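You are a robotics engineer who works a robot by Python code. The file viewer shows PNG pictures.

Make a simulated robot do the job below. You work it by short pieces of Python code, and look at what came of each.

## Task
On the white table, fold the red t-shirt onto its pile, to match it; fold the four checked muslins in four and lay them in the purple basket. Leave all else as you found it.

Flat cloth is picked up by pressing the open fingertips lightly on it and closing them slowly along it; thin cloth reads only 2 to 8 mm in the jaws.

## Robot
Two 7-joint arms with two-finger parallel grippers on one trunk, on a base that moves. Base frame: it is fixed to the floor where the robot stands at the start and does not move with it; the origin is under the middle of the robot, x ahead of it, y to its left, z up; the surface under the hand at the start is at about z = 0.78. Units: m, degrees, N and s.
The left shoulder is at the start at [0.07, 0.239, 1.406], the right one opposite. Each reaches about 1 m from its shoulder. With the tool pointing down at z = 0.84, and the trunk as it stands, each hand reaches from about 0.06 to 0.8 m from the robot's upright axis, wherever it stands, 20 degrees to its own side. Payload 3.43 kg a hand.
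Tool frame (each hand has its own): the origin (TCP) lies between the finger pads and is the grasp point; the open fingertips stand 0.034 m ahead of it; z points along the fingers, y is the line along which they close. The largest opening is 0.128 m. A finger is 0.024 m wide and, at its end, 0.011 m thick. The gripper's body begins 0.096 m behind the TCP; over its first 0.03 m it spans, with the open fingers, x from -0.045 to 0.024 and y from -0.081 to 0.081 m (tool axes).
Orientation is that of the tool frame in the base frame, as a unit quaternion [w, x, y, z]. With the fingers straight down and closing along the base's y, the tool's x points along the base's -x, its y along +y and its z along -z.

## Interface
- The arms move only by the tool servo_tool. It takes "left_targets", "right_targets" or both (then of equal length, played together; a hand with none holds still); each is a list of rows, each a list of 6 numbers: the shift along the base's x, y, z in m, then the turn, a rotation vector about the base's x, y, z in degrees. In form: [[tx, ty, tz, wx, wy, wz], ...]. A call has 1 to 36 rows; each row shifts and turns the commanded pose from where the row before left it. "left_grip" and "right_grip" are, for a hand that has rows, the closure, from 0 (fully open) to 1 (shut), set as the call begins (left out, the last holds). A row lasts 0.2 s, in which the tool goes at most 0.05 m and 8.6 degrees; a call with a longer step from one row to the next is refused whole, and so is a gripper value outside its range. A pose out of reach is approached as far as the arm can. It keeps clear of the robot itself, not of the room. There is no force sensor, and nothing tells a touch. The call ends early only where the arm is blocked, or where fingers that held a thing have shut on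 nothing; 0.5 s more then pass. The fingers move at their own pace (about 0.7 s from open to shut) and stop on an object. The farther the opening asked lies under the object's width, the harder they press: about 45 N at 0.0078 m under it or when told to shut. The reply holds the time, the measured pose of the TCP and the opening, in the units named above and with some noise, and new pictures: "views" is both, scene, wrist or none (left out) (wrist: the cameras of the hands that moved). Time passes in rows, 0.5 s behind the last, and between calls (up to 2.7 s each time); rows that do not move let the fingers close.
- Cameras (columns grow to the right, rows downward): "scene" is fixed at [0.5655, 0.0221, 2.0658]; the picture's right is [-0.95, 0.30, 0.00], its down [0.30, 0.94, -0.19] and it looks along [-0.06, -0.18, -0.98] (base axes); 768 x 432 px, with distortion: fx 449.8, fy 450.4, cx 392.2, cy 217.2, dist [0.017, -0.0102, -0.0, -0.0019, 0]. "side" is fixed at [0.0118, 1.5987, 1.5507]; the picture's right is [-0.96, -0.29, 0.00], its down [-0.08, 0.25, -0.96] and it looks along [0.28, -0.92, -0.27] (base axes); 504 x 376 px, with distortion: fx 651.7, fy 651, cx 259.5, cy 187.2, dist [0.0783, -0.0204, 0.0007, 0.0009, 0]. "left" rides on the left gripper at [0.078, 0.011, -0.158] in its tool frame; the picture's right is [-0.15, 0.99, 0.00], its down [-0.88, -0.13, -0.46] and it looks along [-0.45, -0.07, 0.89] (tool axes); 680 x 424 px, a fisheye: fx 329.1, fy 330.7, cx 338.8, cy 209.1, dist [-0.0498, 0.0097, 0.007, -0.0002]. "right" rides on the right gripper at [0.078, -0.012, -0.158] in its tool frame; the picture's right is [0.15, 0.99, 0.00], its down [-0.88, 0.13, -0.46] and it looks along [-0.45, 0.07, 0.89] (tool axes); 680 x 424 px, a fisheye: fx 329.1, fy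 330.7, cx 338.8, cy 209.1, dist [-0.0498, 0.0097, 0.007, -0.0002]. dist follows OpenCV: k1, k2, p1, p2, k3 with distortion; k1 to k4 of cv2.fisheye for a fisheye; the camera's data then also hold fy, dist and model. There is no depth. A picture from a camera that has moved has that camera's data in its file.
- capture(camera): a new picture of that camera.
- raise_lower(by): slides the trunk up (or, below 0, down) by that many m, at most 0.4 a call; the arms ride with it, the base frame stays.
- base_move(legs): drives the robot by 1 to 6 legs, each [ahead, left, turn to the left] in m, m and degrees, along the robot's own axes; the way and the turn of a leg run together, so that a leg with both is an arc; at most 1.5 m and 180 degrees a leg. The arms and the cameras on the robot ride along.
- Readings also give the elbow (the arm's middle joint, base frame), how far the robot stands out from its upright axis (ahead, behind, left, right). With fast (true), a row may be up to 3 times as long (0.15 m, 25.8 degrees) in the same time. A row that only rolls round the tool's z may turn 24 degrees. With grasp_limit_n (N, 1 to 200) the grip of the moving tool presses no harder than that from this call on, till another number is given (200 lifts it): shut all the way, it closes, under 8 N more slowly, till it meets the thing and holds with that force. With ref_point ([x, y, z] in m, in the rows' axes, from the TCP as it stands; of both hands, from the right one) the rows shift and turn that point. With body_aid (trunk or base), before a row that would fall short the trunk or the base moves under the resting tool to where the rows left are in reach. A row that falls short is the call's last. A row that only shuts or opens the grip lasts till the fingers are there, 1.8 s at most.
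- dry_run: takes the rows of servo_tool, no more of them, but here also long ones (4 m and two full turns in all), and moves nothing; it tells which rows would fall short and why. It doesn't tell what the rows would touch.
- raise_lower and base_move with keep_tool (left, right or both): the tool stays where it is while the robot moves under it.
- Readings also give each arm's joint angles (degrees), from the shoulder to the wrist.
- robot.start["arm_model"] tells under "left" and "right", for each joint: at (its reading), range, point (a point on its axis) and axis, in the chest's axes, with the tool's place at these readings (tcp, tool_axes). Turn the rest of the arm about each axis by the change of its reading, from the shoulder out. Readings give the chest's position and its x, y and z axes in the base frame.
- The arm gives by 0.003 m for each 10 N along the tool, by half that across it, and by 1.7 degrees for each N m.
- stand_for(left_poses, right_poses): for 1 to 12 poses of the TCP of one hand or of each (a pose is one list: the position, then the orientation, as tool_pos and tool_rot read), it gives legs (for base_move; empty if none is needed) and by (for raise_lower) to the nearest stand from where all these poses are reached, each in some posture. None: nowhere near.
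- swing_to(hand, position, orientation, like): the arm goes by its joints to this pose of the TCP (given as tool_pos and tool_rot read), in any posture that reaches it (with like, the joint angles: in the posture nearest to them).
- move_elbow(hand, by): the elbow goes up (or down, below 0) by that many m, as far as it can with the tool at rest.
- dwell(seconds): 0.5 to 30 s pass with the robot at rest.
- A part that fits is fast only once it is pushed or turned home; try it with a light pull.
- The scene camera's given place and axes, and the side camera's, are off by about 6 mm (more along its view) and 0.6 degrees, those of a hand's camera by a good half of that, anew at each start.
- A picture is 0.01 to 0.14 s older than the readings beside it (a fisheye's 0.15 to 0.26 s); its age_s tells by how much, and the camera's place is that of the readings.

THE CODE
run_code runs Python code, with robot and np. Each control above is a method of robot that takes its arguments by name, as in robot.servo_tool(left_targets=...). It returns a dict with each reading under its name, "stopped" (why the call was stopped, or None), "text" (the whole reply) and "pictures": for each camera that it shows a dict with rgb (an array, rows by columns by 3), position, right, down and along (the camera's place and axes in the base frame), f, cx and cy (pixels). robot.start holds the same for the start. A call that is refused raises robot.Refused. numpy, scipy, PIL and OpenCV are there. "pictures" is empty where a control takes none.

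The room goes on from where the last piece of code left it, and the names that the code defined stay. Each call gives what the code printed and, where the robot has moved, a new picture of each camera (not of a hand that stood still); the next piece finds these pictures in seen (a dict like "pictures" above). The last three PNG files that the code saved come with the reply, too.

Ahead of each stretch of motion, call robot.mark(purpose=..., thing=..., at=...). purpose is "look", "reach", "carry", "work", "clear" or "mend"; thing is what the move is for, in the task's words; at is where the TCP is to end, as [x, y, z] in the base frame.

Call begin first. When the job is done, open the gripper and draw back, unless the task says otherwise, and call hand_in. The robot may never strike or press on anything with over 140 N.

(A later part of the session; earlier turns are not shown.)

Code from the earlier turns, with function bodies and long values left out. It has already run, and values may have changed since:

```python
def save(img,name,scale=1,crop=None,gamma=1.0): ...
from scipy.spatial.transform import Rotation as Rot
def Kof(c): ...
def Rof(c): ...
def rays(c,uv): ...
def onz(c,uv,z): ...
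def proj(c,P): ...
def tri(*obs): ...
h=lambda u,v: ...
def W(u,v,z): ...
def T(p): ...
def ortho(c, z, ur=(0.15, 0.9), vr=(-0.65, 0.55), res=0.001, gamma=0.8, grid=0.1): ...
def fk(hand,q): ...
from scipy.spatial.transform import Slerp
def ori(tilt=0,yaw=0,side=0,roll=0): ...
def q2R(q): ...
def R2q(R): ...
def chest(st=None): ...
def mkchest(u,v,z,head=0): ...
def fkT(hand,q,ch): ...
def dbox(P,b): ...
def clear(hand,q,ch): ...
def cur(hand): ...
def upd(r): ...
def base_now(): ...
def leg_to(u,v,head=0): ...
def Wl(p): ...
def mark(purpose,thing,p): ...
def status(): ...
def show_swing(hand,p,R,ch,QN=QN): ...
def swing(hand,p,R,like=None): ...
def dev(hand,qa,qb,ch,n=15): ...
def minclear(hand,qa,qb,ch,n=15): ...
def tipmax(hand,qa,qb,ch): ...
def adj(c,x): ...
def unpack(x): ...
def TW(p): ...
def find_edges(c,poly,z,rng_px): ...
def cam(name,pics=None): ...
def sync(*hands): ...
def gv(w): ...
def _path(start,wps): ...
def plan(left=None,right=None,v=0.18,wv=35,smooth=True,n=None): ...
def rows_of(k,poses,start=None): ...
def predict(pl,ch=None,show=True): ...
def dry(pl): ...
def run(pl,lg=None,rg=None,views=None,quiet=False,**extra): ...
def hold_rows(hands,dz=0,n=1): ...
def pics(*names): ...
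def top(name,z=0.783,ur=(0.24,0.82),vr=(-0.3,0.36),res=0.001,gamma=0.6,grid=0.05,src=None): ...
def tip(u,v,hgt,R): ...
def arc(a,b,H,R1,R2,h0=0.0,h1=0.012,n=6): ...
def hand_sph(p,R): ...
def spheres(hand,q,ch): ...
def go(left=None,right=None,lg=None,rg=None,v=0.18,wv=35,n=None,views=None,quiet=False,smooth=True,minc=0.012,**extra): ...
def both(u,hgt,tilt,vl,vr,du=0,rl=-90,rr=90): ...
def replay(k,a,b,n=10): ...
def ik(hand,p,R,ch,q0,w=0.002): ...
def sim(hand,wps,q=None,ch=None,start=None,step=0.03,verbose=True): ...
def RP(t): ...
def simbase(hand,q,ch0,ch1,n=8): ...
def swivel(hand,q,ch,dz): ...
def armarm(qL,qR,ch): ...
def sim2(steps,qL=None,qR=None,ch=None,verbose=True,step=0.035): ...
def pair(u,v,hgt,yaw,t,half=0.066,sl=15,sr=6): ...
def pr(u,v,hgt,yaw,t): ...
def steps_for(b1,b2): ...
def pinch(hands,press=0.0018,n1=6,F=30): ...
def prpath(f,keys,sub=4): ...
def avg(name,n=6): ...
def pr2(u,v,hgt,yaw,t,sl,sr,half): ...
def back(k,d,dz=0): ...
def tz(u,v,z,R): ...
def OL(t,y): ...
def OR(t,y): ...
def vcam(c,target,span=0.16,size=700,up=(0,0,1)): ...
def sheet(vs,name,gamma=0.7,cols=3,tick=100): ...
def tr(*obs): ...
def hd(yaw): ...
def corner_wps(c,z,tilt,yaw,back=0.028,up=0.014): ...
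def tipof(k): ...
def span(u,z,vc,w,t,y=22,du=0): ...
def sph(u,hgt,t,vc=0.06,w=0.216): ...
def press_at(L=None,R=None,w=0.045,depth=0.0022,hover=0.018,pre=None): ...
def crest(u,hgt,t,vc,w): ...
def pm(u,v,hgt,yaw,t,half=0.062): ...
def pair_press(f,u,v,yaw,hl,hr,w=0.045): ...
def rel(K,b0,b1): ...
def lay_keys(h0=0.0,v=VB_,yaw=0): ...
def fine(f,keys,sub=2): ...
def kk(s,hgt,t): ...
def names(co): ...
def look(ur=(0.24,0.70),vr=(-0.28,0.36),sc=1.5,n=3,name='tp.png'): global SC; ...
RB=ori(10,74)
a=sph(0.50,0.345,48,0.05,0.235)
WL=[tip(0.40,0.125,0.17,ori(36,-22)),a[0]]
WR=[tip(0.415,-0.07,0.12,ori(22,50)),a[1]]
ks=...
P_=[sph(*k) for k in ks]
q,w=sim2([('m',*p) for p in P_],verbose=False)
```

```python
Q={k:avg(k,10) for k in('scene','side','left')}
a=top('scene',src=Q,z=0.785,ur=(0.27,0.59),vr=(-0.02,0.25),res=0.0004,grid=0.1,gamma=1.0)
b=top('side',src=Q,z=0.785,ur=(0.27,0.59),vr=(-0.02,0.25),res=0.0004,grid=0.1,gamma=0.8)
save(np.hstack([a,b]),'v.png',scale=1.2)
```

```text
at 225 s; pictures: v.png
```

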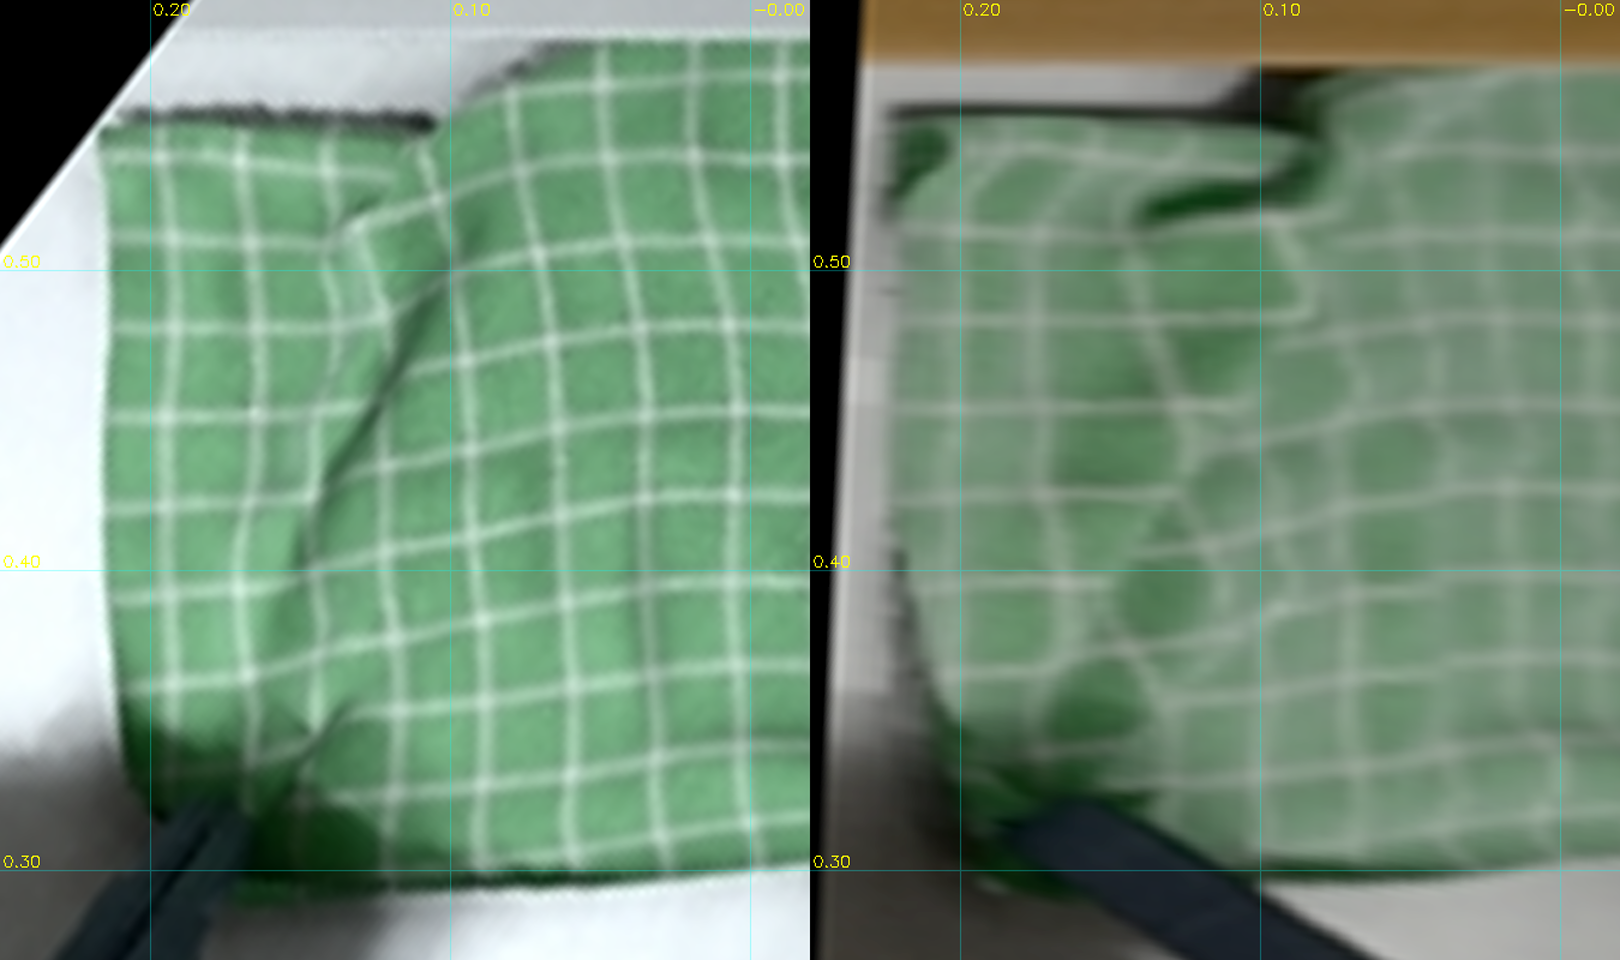

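```python
def hover_mid(pl_,pr_,hh=0.035):
    run(hold_rows(['left','right'],0,1),lg=0.025,rg=0.025,quiet=True)
    bl,br=back('left',0.012,0.022),back('right',0.012,0.022)
    el,er=tip(pl_[0],pl_[1],hh,ori(0,pl_[2],0,-90)),tip(pr_[0],pr_[1],hh,ori(0,pr_[2],0,90))
    def mid(a,b,dz):
        return ((a[0]+b[0])/2+[0,0,dz],Slerp([0,1],Rot.from_matrix([a[1],b[1]]))(0.5).as_matrix())
    WL=[bl,mid(bl,el,0.02),el]; WR=[br,mid(br,er,0.02),er]
    q,w=sim2([('m',x,y) for x,y in zip(WL,WR)],verbose=False); print({a_:b for a_,b in w.items() if b<0.06})
    assert min(w.values())>0.015
    return go(left=WL,right=WR,lg=0.045,rg=0.045,v=[0.08,0.15,0.15],wv=42)
mark('reach','green checked muslin',tip(0.429,0.199,0,ori())[0])
r=hover_mid((0.429,0.199,0),(0.462,-0.083,0))
def wl(ur=(0.28,0.66),vl=(0.06,0.27),vr=(-0.16,0.05),res=0.0005,z=0.783,sc=1.3):
    global Q
    Q={k:avg(k,3) for k in('left','right')}
    save(np.hstack([top('left',z=z,src=Q,ur=ur,vr=vl,res=res,grid=0.05),top('right',z=z,src=Q,ur=ur,vr=vr,res=res,grid=0.05)]),'w.png',scale=sc)
wl(); look()
```

```text
{'-err': 0.05}
left [0.4298 0.1983 0.8498] err mm [ 0.8 -0.7 -1.7] deg 0.2 w 0.0448 q [  72.   15. -111.   72.   79.  -60.  -26.] elb [0.27 0.44 1.26]
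right [ 0.4602 -0.0832  0.8497] err mm [-1.8 -0.2 -1.8] deg 0.2 w 0.0446 q [ 53.  26. -74.  70.  60. -77. -48.] elb [ 0.19 -0.28  1.18]
at 230 s; pictures: scene, right, left, side, w.png, tp.png
```

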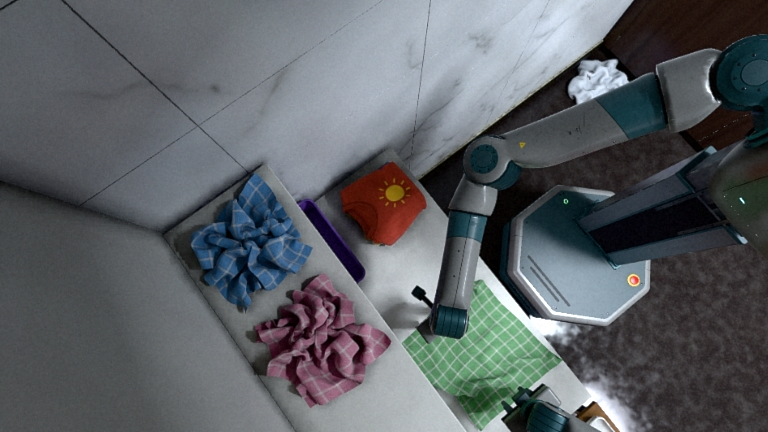

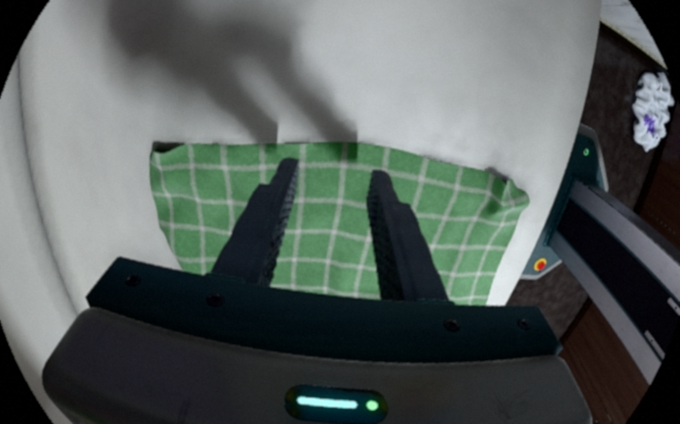

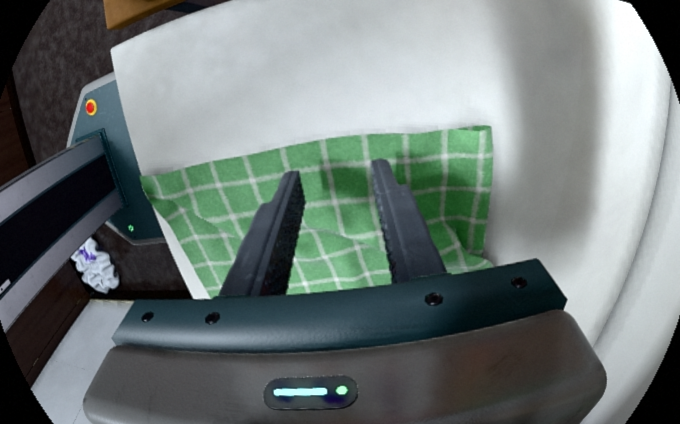

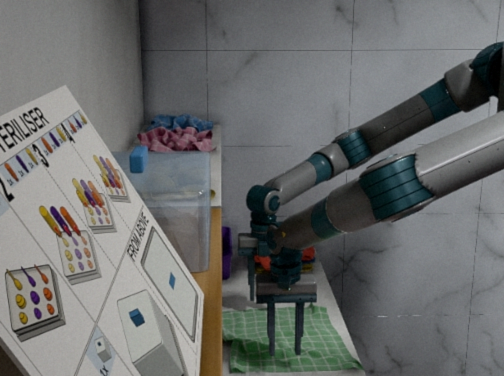

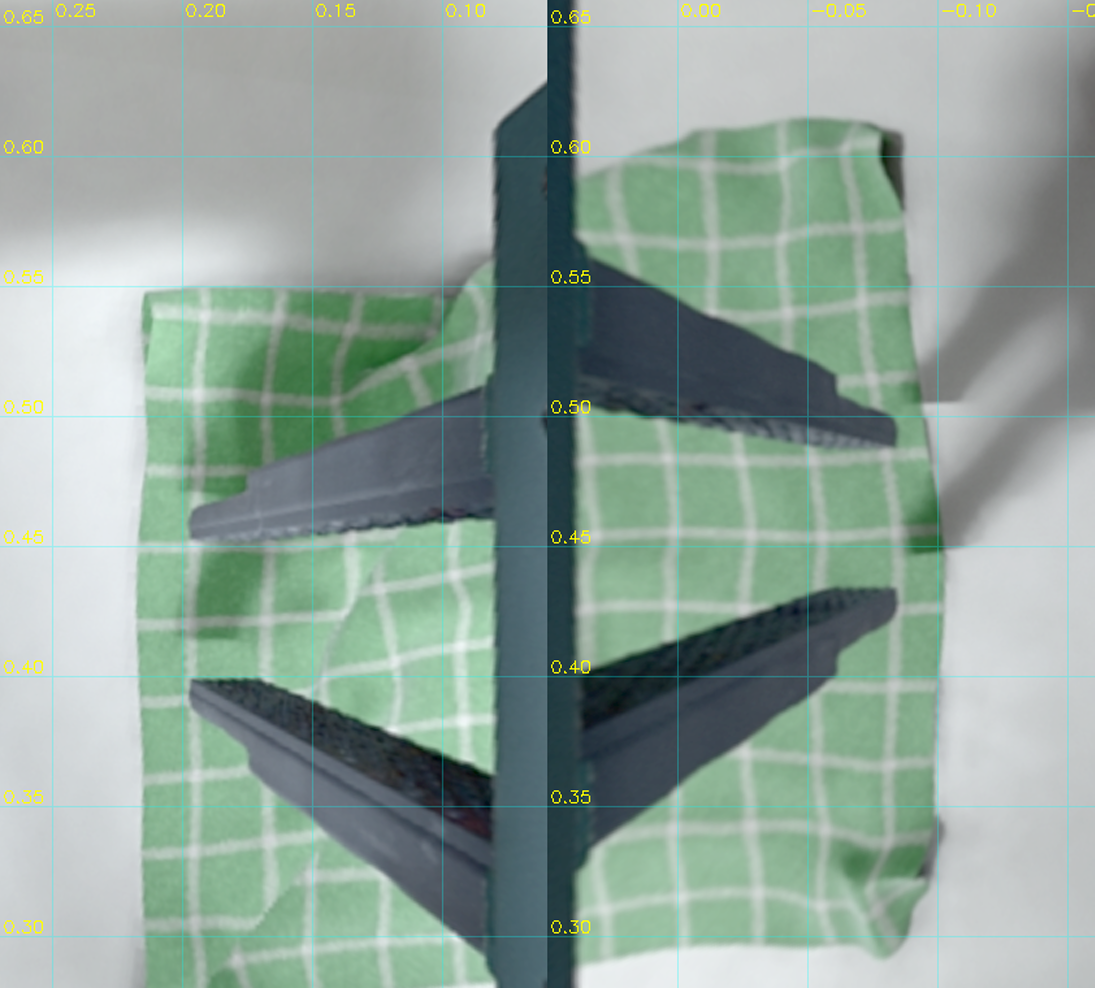

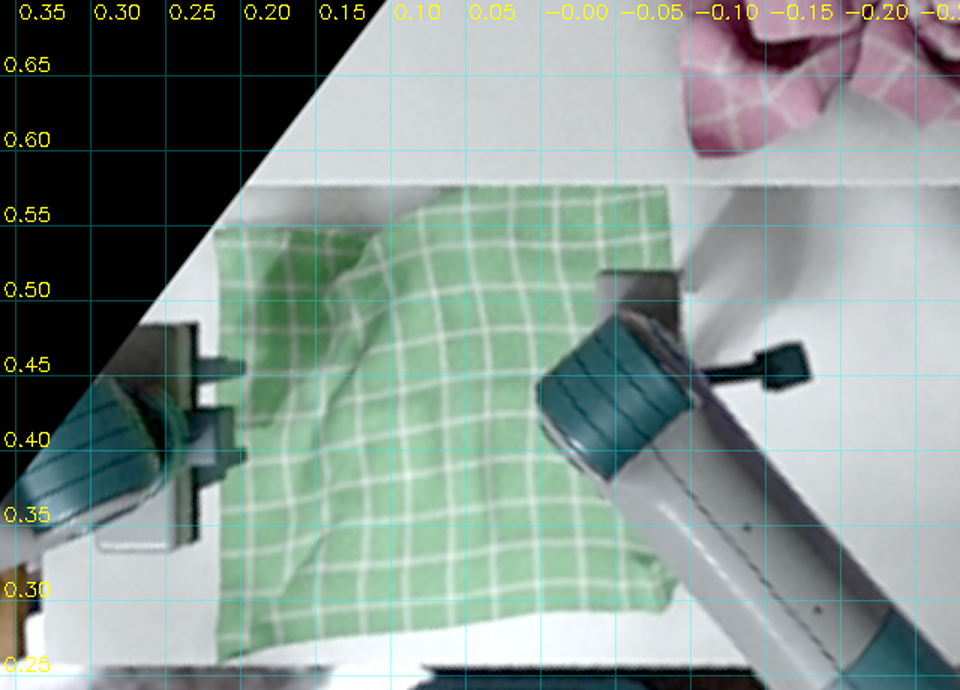

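```python
r=press_at(L=(0.429,0.201,ori(0,0,0,-90)),R=(0.463,-0.085,ori(0,0,0,90)),hover=0.012)
r=pinch(['left','right'],F=200)
wl(ur=(0.34,0.56),res=0.0004,vl=(0.1,0.27),vr=(-0.16,0.01))
```

```text
left [0.4296 0.2006 0.8152] err mm [ 0.6 -0.4  1.7] deg 0.1 w 0.0448 q [  68.   14. -112.   67.   79.  -57.  -29.] elb [0.26 0.43 1.24]
right [ 0.4613 -0.0846  0.8153] err mm [-1.7  0.4  1.8] deg 0.2 w 0.0446 q [ 52.  24. -74.  64.  59. -74. -51.] elb [ 0.19 -0.26  1.16]
mid [0.0104, 0.0023]
left [0.4297 0.2001 0.8153] err mm [ 0.7 -0.9  0.8] deg 0.2 w 0.008 q [  68.   14. -112.   67.   79.  -58.  -29.] elb [0.26 0.43 1.24]
right [ 0.4616 -0.0847  0.8153] err mm [-1.4  0.3  0.8] deg 0.2 w 0.0023 q [ 52.  24. -74.  63.  59. -74. -51.] elb [ 0.19 -0.26  1.16]
at 236 s; pictures: scene, right, left, side, w.png
```

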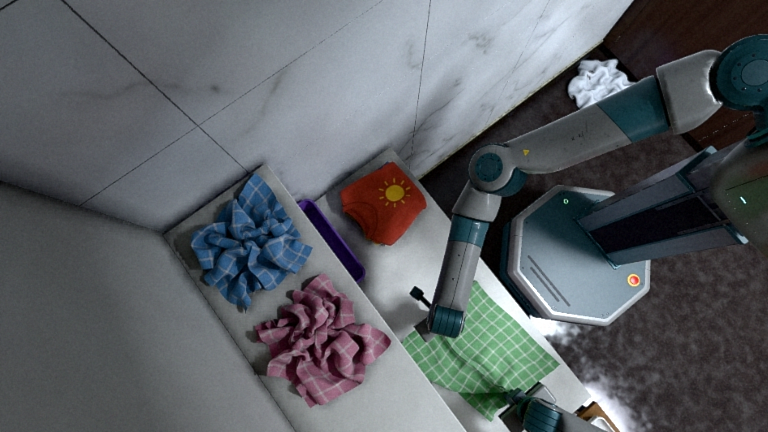

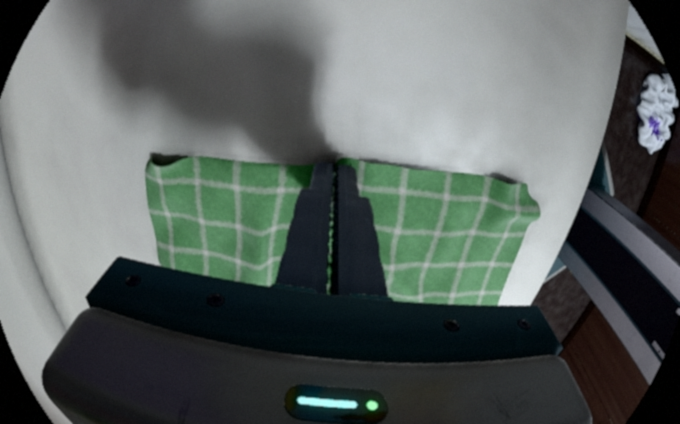

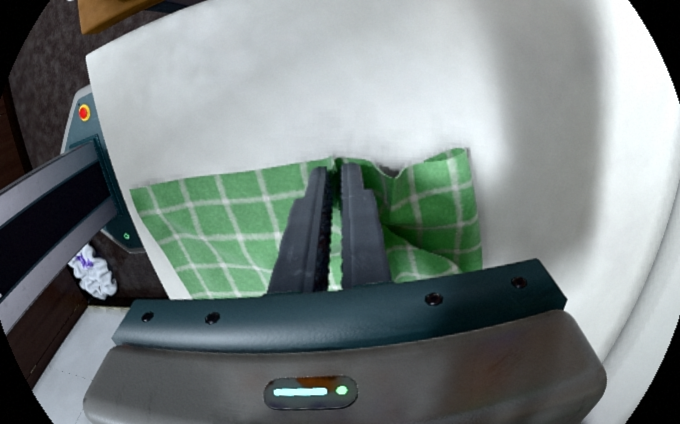

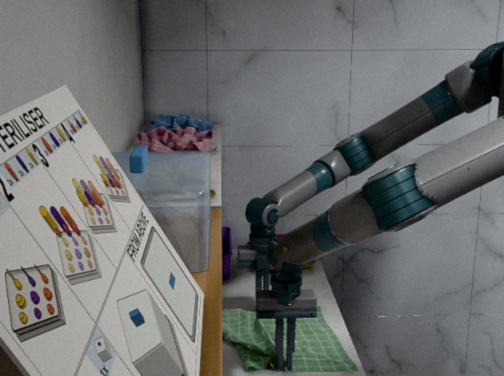

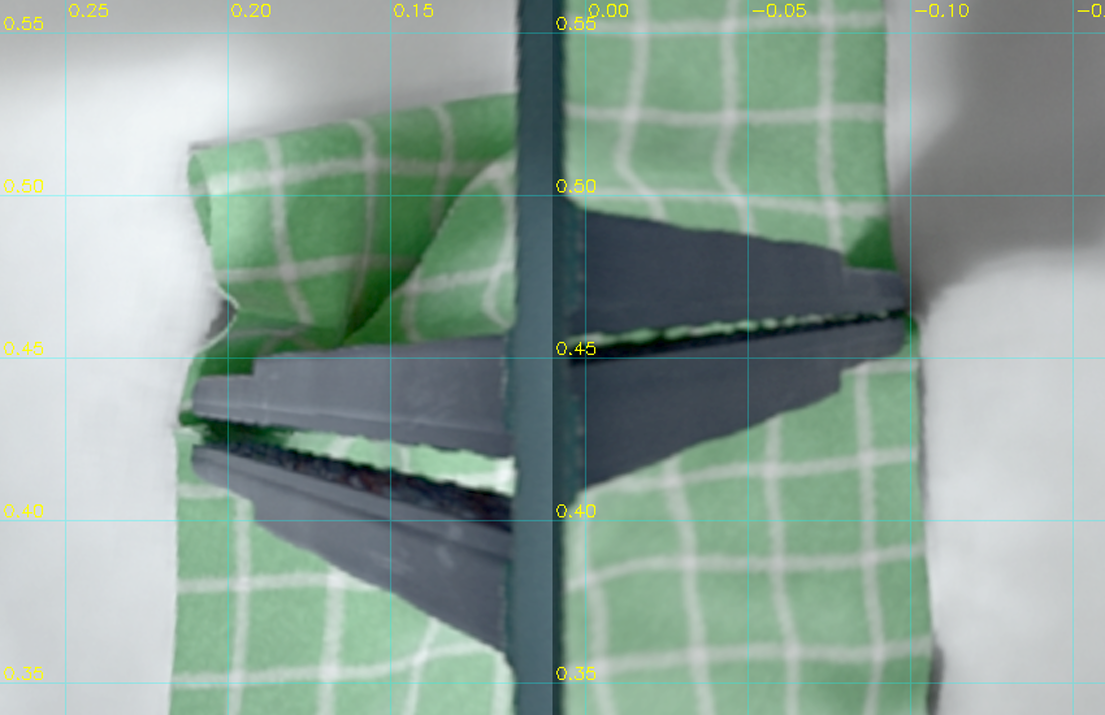

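```python
a=crest(0.465,0.09,12,0.058,0.288); b=crest(0.51,0.19,30,0.058,0.295)
q,w=sim2([('m',*a),('m',*b)]);print({a_:b_ for a_,b_ in w.items() if b_<0.06})
mark('work','green checked muslin',crest(0.326,0.012,44,0.058,0.295)[0][0])
r=go(left=[a[0],b[0]],right=[a[1],b[1]],v=0.16)
Q={k:avg(k,3) for k in('left','right','side')}; cq={k:cam(k,Q) for k in Q}
VV=[vcam(cq['left'],(0.52,0.2,0.88),0.26,640),vcam(cq['right'],(0.52,-0.09,0.88),0.26,640),vcam(cq['side'],(0.52,0.2,0.88),0.26,640)]
sheet(VV,'v.png',cols=3)
```

```text
m L [0.46 0.2  0.91] [  77   19 -112   82   66  -59  -14] [0.27 0.47 1.3 ] R [ 0.46 -0.09  0.91] [ 53  33 -73  87  50 -77 -38] [ 0.18 -0.33  1.19] {}
m L [0.49 0.21 1.  ] [  83   23 -111   96   47  -64    1] [0.27 0.5  1.34] R [ 0.49 -0.09  1.  ] [ 55  38 -70 100  37 -76 -30] [ 0.17 -0.36  1.21] {}
{'-err': 0.05}
left [0.4938 0.205  1.0007] err mm [ 0.8 -0.5 -1.2] deg 0.2 w 0.0027 q [  84.   23. -113.   98.   47.  -63.    3.] elb [0.28 0.5  1.35]
right [ 0.4914 -0.0893  1.0009] err mm [-1.6  0.2 -1. ] deg 0.2 w 0.0023 q [ 56.  38. -72. 102.  38. -76. -28.] elb [ 0.17 -0.36  1.22]
at 239 s; pictures: scene, right, left, side, v.png
```

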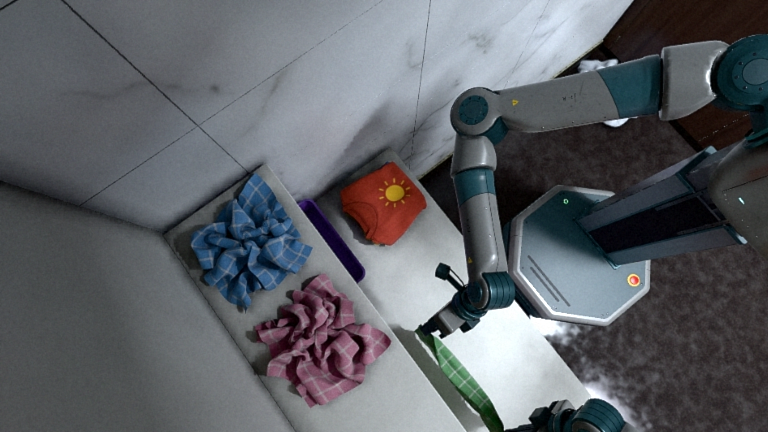

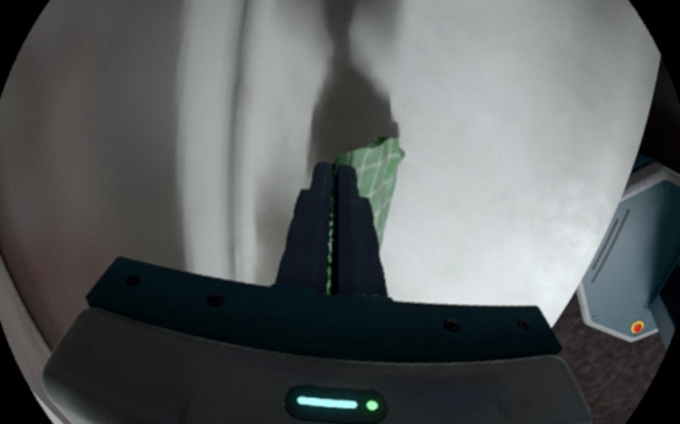

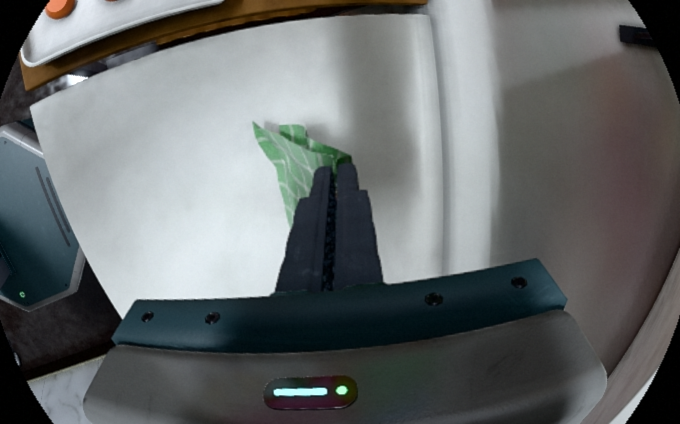

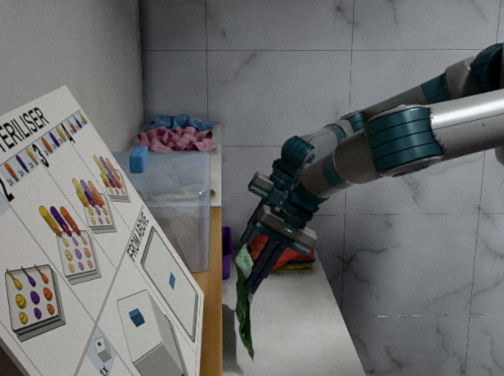

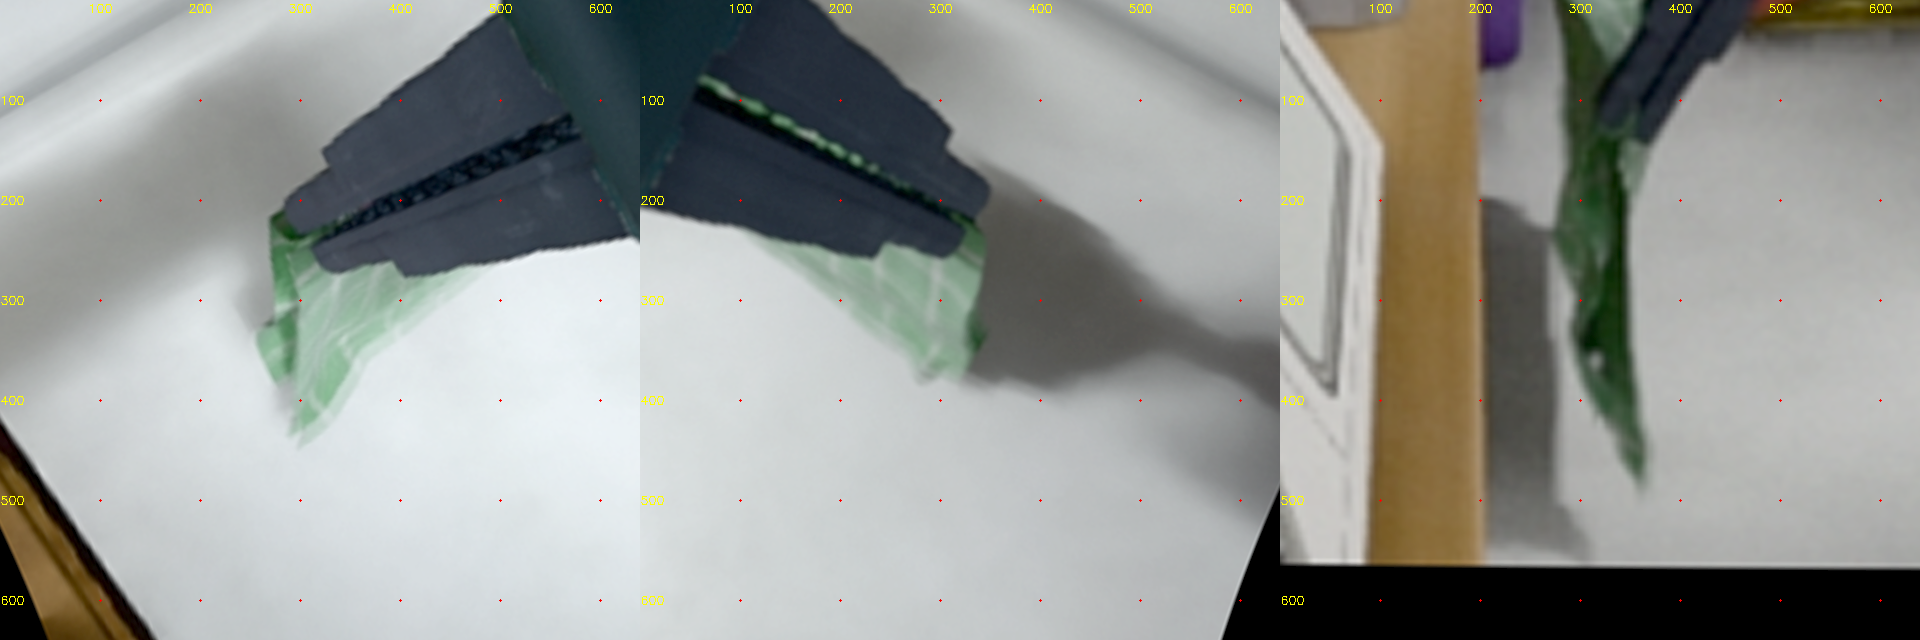

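```python
Q={k:avg(k,10) for k in('left','right','side')}; cq={k:cam(k,Q) for k in Q}
VV=[vcam(cq['left'],(0.52,0.2,0.83),0.13,640,up=(1,0,0)),vcam(cq['right'],(0.52,-0.09,0.83),0.13,640,up=(1,0,0)),vcam(cq['side'],(0.52,0.2,0.86),0.16,640)]
sheet(VV,'v.png',cols=3,gamma=0.6)
```

```text
at 240 s; pictures: v.png
```

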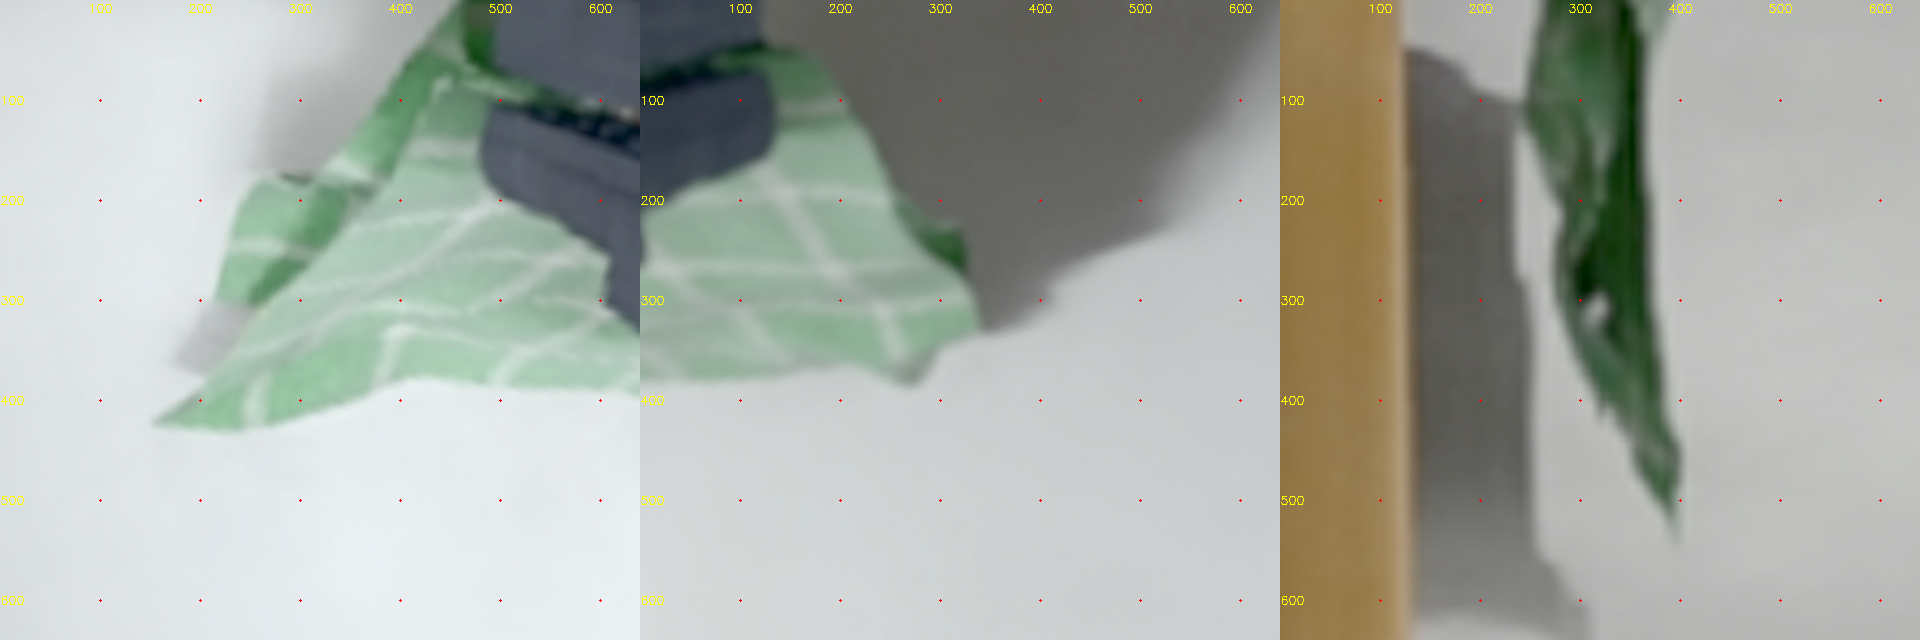

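```python
def lay_half(vc,w=0.295,uend=0.322):
    ks=[(0.527,0.172,40),(0.482,0.137,42),(0.41,0.08,44),(0.355,0.03,44),(uend,0.012,44)]
    P_=[crest(*k,vc,w) for k in ks]
    q,ww=sim2([('m',*p) for p in P_],verbose=False);print({a_:b for a_,b in ww.items() if b<0.06})
    assert min(ww.values())>0.015
    return go(left=[p[0] for p in P_],right=[p[1] for p in P_],v=0.14)
r=lay_half(0.058)
look(ur=(0.26,0.58),vr=(-0.16,0.28),sc=3,n=6)
```

```text
{'-err': 0.05}
left [0.2992 0.2051 0.8178] err mm [ 0.9 -0.4 -1.2] deg 0.1 w 0.0027 q [  57.   20. -125.  106.   -0.  -82.   32.] elb [0.21 0.48 1.17]
right [ 0.2967 -0.0896  0.8172] err mm [-1.7 -0.1 -1.8] deg 0.3 w 0.0023 q [ 25.  43. -80. 111. -14. -67.  -2.] elb [ 0.01 -0.38  1.1 ]
at 243 s; pictures: scene, right, left, side, tp.png
```

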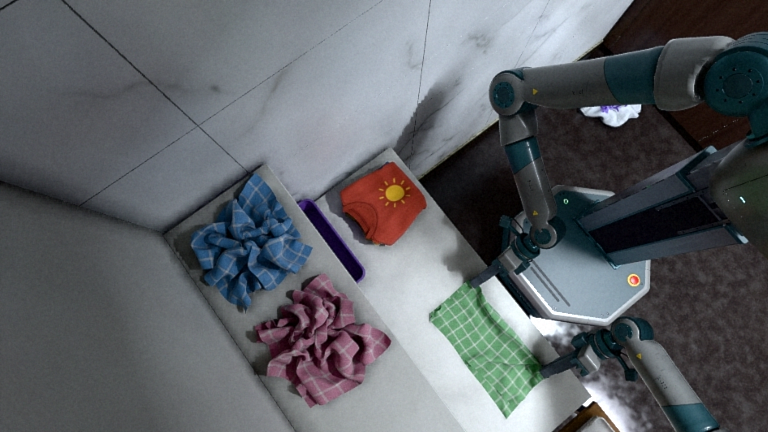

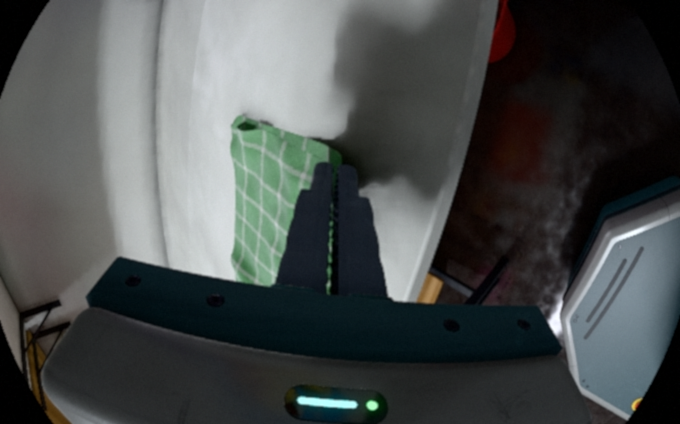

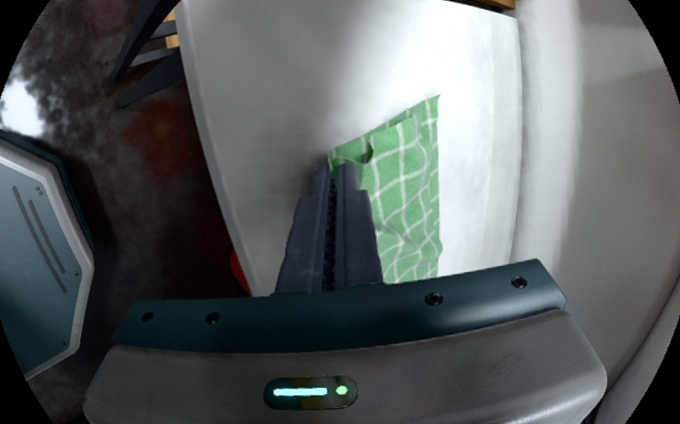

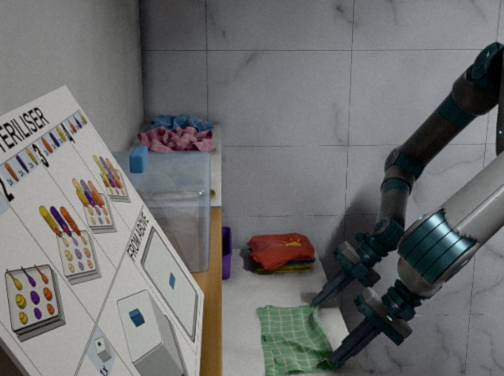

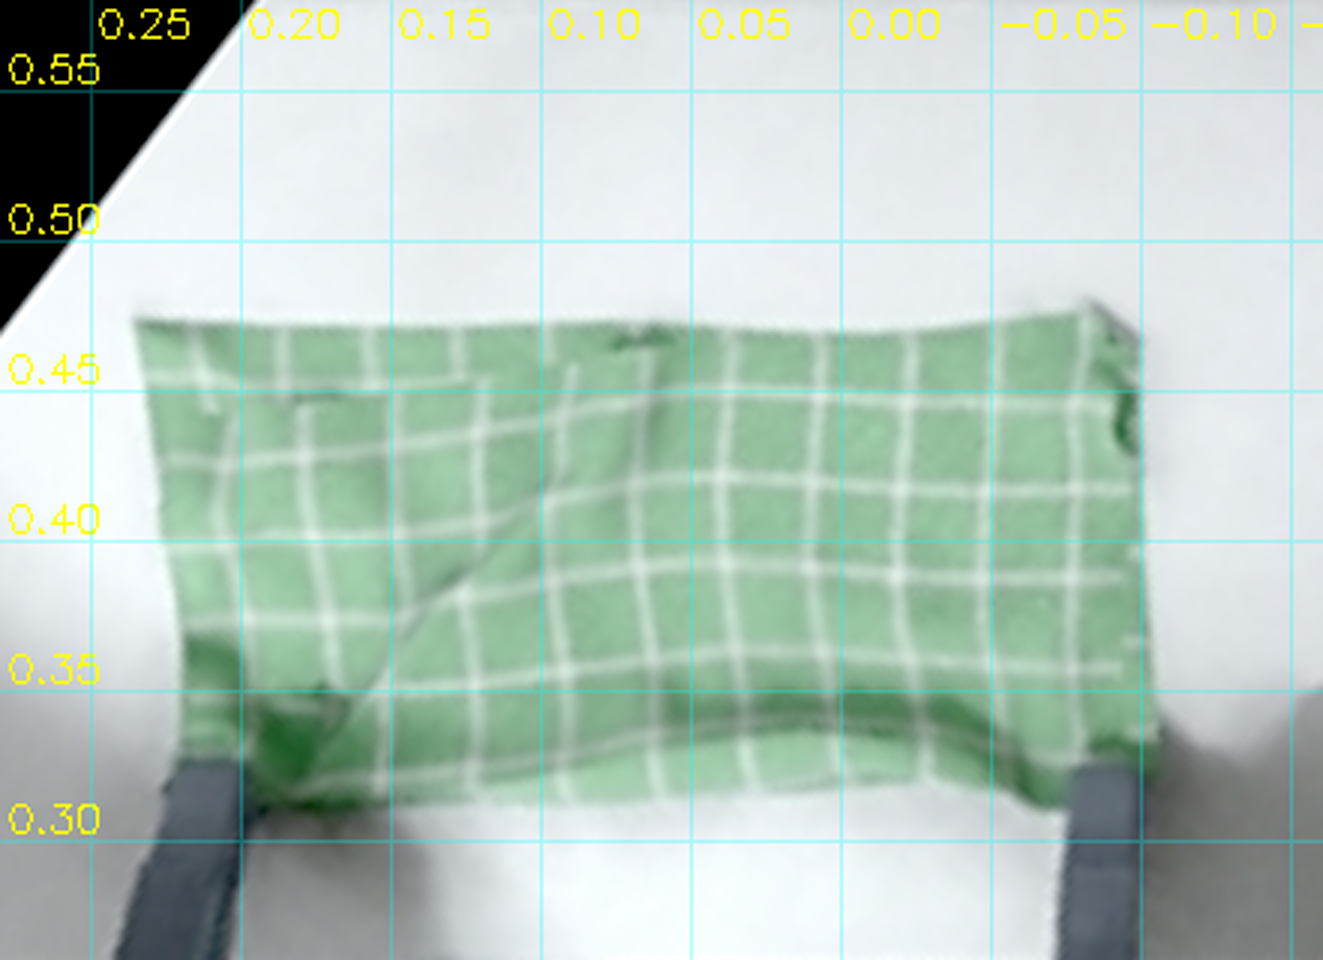

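```python
a=crest(0.316,0.011,44,0.058,0.308)
r=go(left=[a[0]],right=[a[1]],v=0.03)
look(ur=(0.26,0.58),vr=(-0.16,0.28),sc=3,n=6)
```

```text
left [0.2926 0.2111 0.8169] err mm [ 0.3 -0.9 -1.1] deg 0.2 w 0.0027 q [  57.   21. -125.  107.   -1.  -83.   32.] elb [0.2  0.49 1.16]
right [ 0.2906 -0.0954  0.8169] err mm [-1.8  0.6 -1.1] deg 0.3 w 0.0023 q [ 24.  44. -80. 112. -14. -66.  -2.] elb [ 0.01 -0.39  1.1 ]
at 244 s; pictures: scene, right, left, side, tp.png
```

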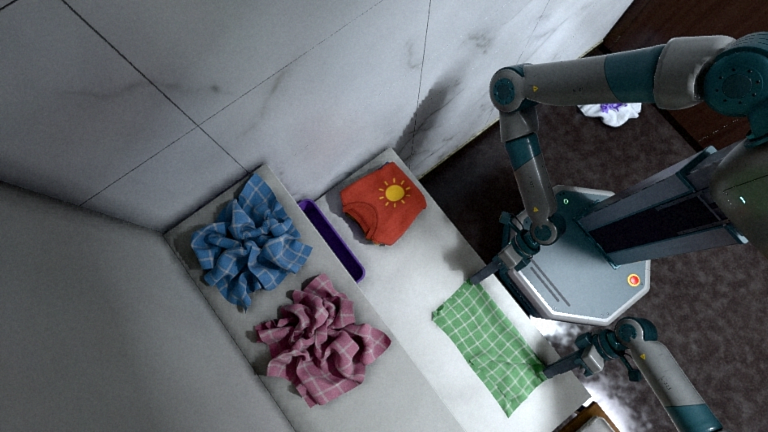

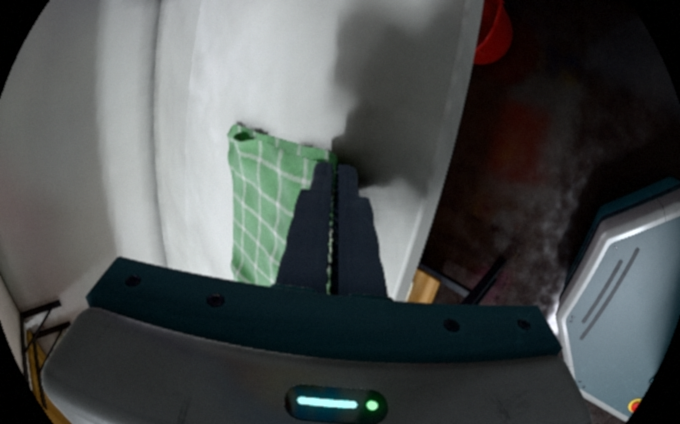

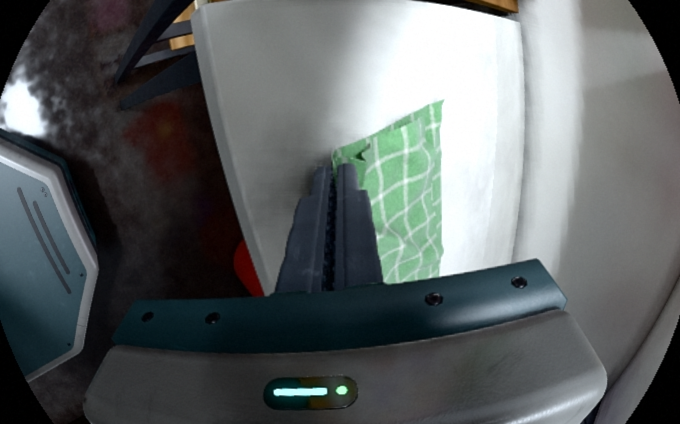

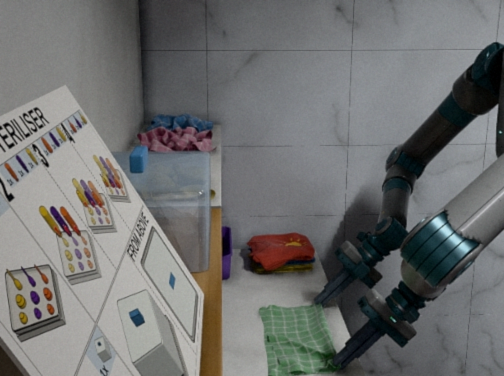

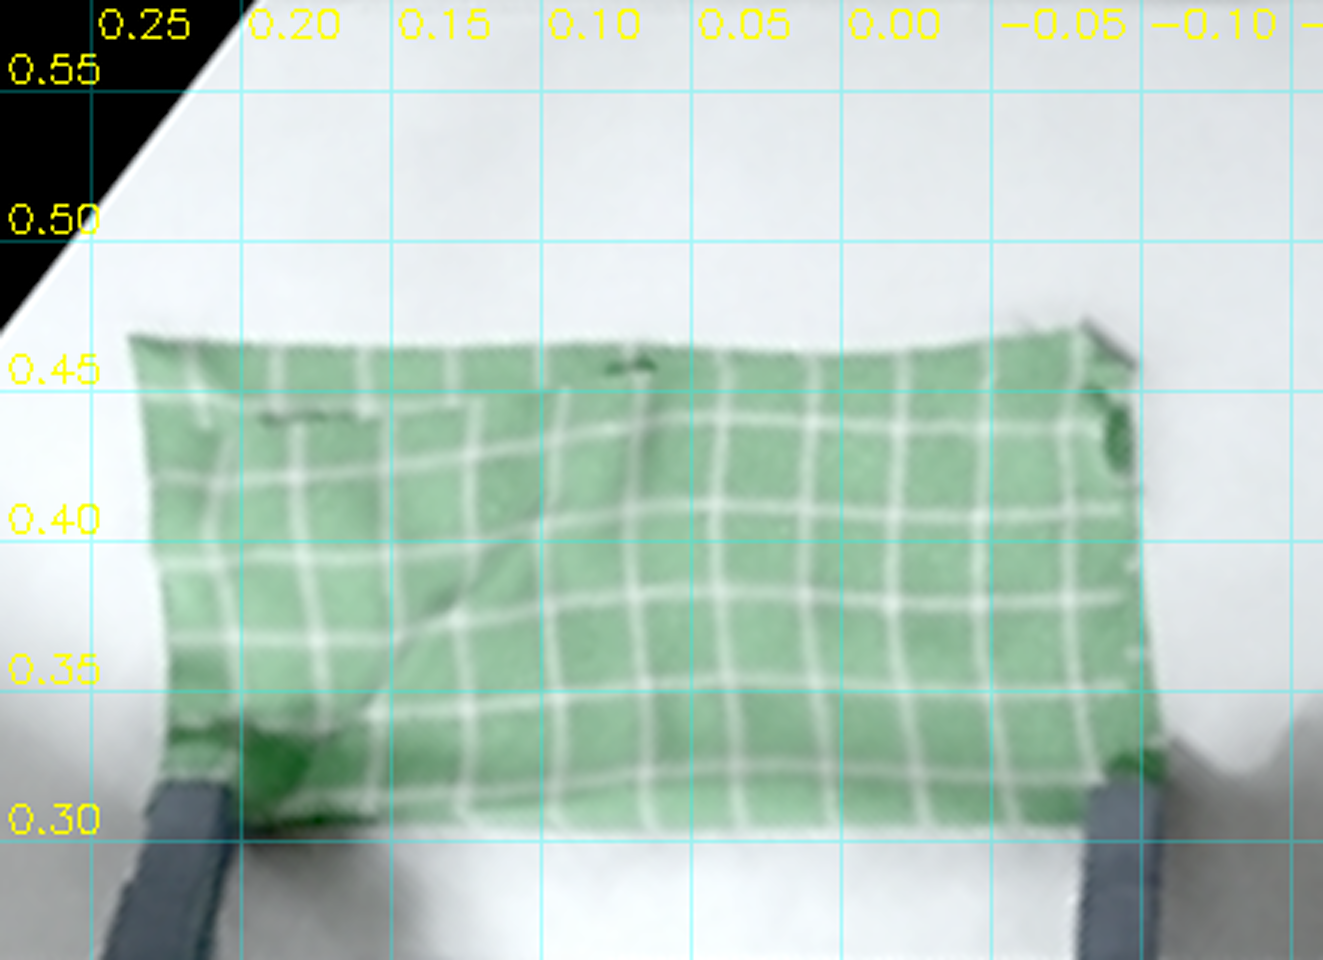

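```python
def p2(un,uf,v,hn,hf,sl=16,sr=-7,yaw=90,t=0):
    """near (left) and far (right) hand on a line along u"""
    o=pair((un+uf)/2,v,0,yaw,t,half=(uf-un)/2,sl=sl,sr=sr)
    return [(o[0][0]+[0,0,hn],o[0][1]),(o[1][0]+[0,0,hf],o[1][1])]
def mid(a,b,dz=0,s=0.5): return (a[0]+(b[0]-a[0])*s+[0,0,dz],Slerp([0,1],Rot.from_matrix([a[1],b[1]]))(s).as_matrix())
e=p2(0.327,0.45,0.067,0.025,0.03)
bl,br=back('left',0.02,0.012),back('right',0.02,0.012)
WL=[bl,(np.array([0.30,0.19,0.88]),mid(bl,e[0],0,0.4)[1]),(np.array([0.315,0.11,0.87]),mid(bl,e[0],0,0.85)[1]),e[0]]
WR=[br,(np.array([0.37,-0.06,0.88]),mid(br,e[1],0,0.45)[1]),(np.array([0.445,0.03,0.87]),mid(br,e[1],0,0.9)[1]),e[1]]
q,w=sim2([('m',x,y) for x,y in zip(WL,WR)]+[('m',*p2(0.312,0.45,0.067,0.0,0.0)),('m',*pm(0.40,0.067,0.19,80,10)),('m',*pm(0.42,0.03,0.22,40,30)),('m',*pm(0.42,0.0,0.245,20,50))]); print({a_:b for a_,b in w.items() if b<0.06})
```

```text
m L [0.28 0.21 0.84] [  58   22 -125  113   -1  -87   32] [0.21 0.5  1.17] R [ 0.28 -0.1   0.84] [ 25  45 -80 117 -13 -70  -3] [ 0.01 -0.4   1.11] {}
m L [0.3  0.19 0.88] [  54   23 -105  113   16  -91   49] [0.2  0.49 1.16] R [ 0.37 -0.06  0.88] [ 33  28 -61 104  19 -94  10] [ 0.1  -0.3   1.09] {}
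m L [0.31 0.11 0.87] [ 46  14 -86 100  27 -91  71] [0.18 0.43 1.11] R [0.44 0.03 0.87] [ 42   6 -45  66  30 -99  28] [ 0.17 -0.14  1.1 ] {}
m L [0.32 0.07 0.84] [ 42   9 -81  91  27 -87  79] [0.16 0.39 1.09] R [0.45 0.07 0.85] [ 45   0 -42  51  31 -94  31] [ 0.19 -0.09  1.12] {'arms': 0.019, '_p': (12, 21)}
m L [0.3  0.07 0.82] [ 40   9 -83  89  25 -85  80] [0.15 0.39 1.08] R [0.45 0.07 0.82] [ 45  -2 -42  45  31 -89  29] [ 0.19 -0.08  1.12] {'arms': 0.022, '_p': (12, 21)}
m L [0.33 0.07 1.  ] [  55    8  -81  108   33 -108   75] [0.22 0.39 1.16] R [0.46 0.05 1.01] [  41    7  -33   89   32 -107   48] [ 0.17 -0.16  1.1 ] {'arms': 0.019, '_p': (4, 10)}
m L [0.36 0.08 1.03] [ 67  11 -96 112  30 -98  44] [0.26 0.41 1.24] R [ 0.44 -0.03  1.03] [  26    9  -15  109   22 -101   75] [ 0.08 -0.18  1.04] {'arms': 0.011, '_p': (4, 10)}
m L [0.37 0.06 1.05] [  73   10 -109  116   13  -94   35] [0.28 0.4  1.27] R [ 0.42 -0.06  1.05] [ 10   6  -8 124   9 -83  86] [-0.02 -0.16  0.99] {'arms': 0.017, '_p': (4, 10), 'body': 0.034}
{'rshelf': 0.055, 'arms': 0.011, 'body': 0.034, '-err': 0.05}
at 244 s; pictures: none, as the robot has not moved
```

```python
mark('reach','green checked muslin',e[0][0])
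run(hold_rows(['left','right'],0,1),lg=0.02,rg=0.02,quiet=True)
r=go(left=WL[:1],right=WR[:1],v=0.08,quiet=True)
r=go(left=WL[1:],right=WR[1:],lg=0.045,rg=0.045,v=0.15,wv=42)
def w2(vc=0.067,z=0.783):
    global Q
    Q={k:avg(k,4) for k in('left','right')}
    save(np.hstack([top(k,z=z,src=Q,ur=(0.27,0.51),vr=(vc-0.13,vc+0.13),res=0.0004,grid=0.02) for k in('left','right')]),'w.png',scale=1.4)
w2()
```

```text
left [0.318  0.0668 0.8389] err mm [ 0.4 -0.2 -1.3] deg 0.2 w 0.0446 q [ 42.   9. -81.  91.  27. -87.  79.] elb [0.16 0.39 1.09]
right [0.4531 0.0668 0.8453] err mm [-1.1 -0.2 -0.9] deg 0.3 w 0.0452 q [ 44.  -0. -41.  53.  30. -96.  32.] elb [ 0.18 -0.1   1.11]
at 250 s; pictures: scene, right, left, side, w.png
```

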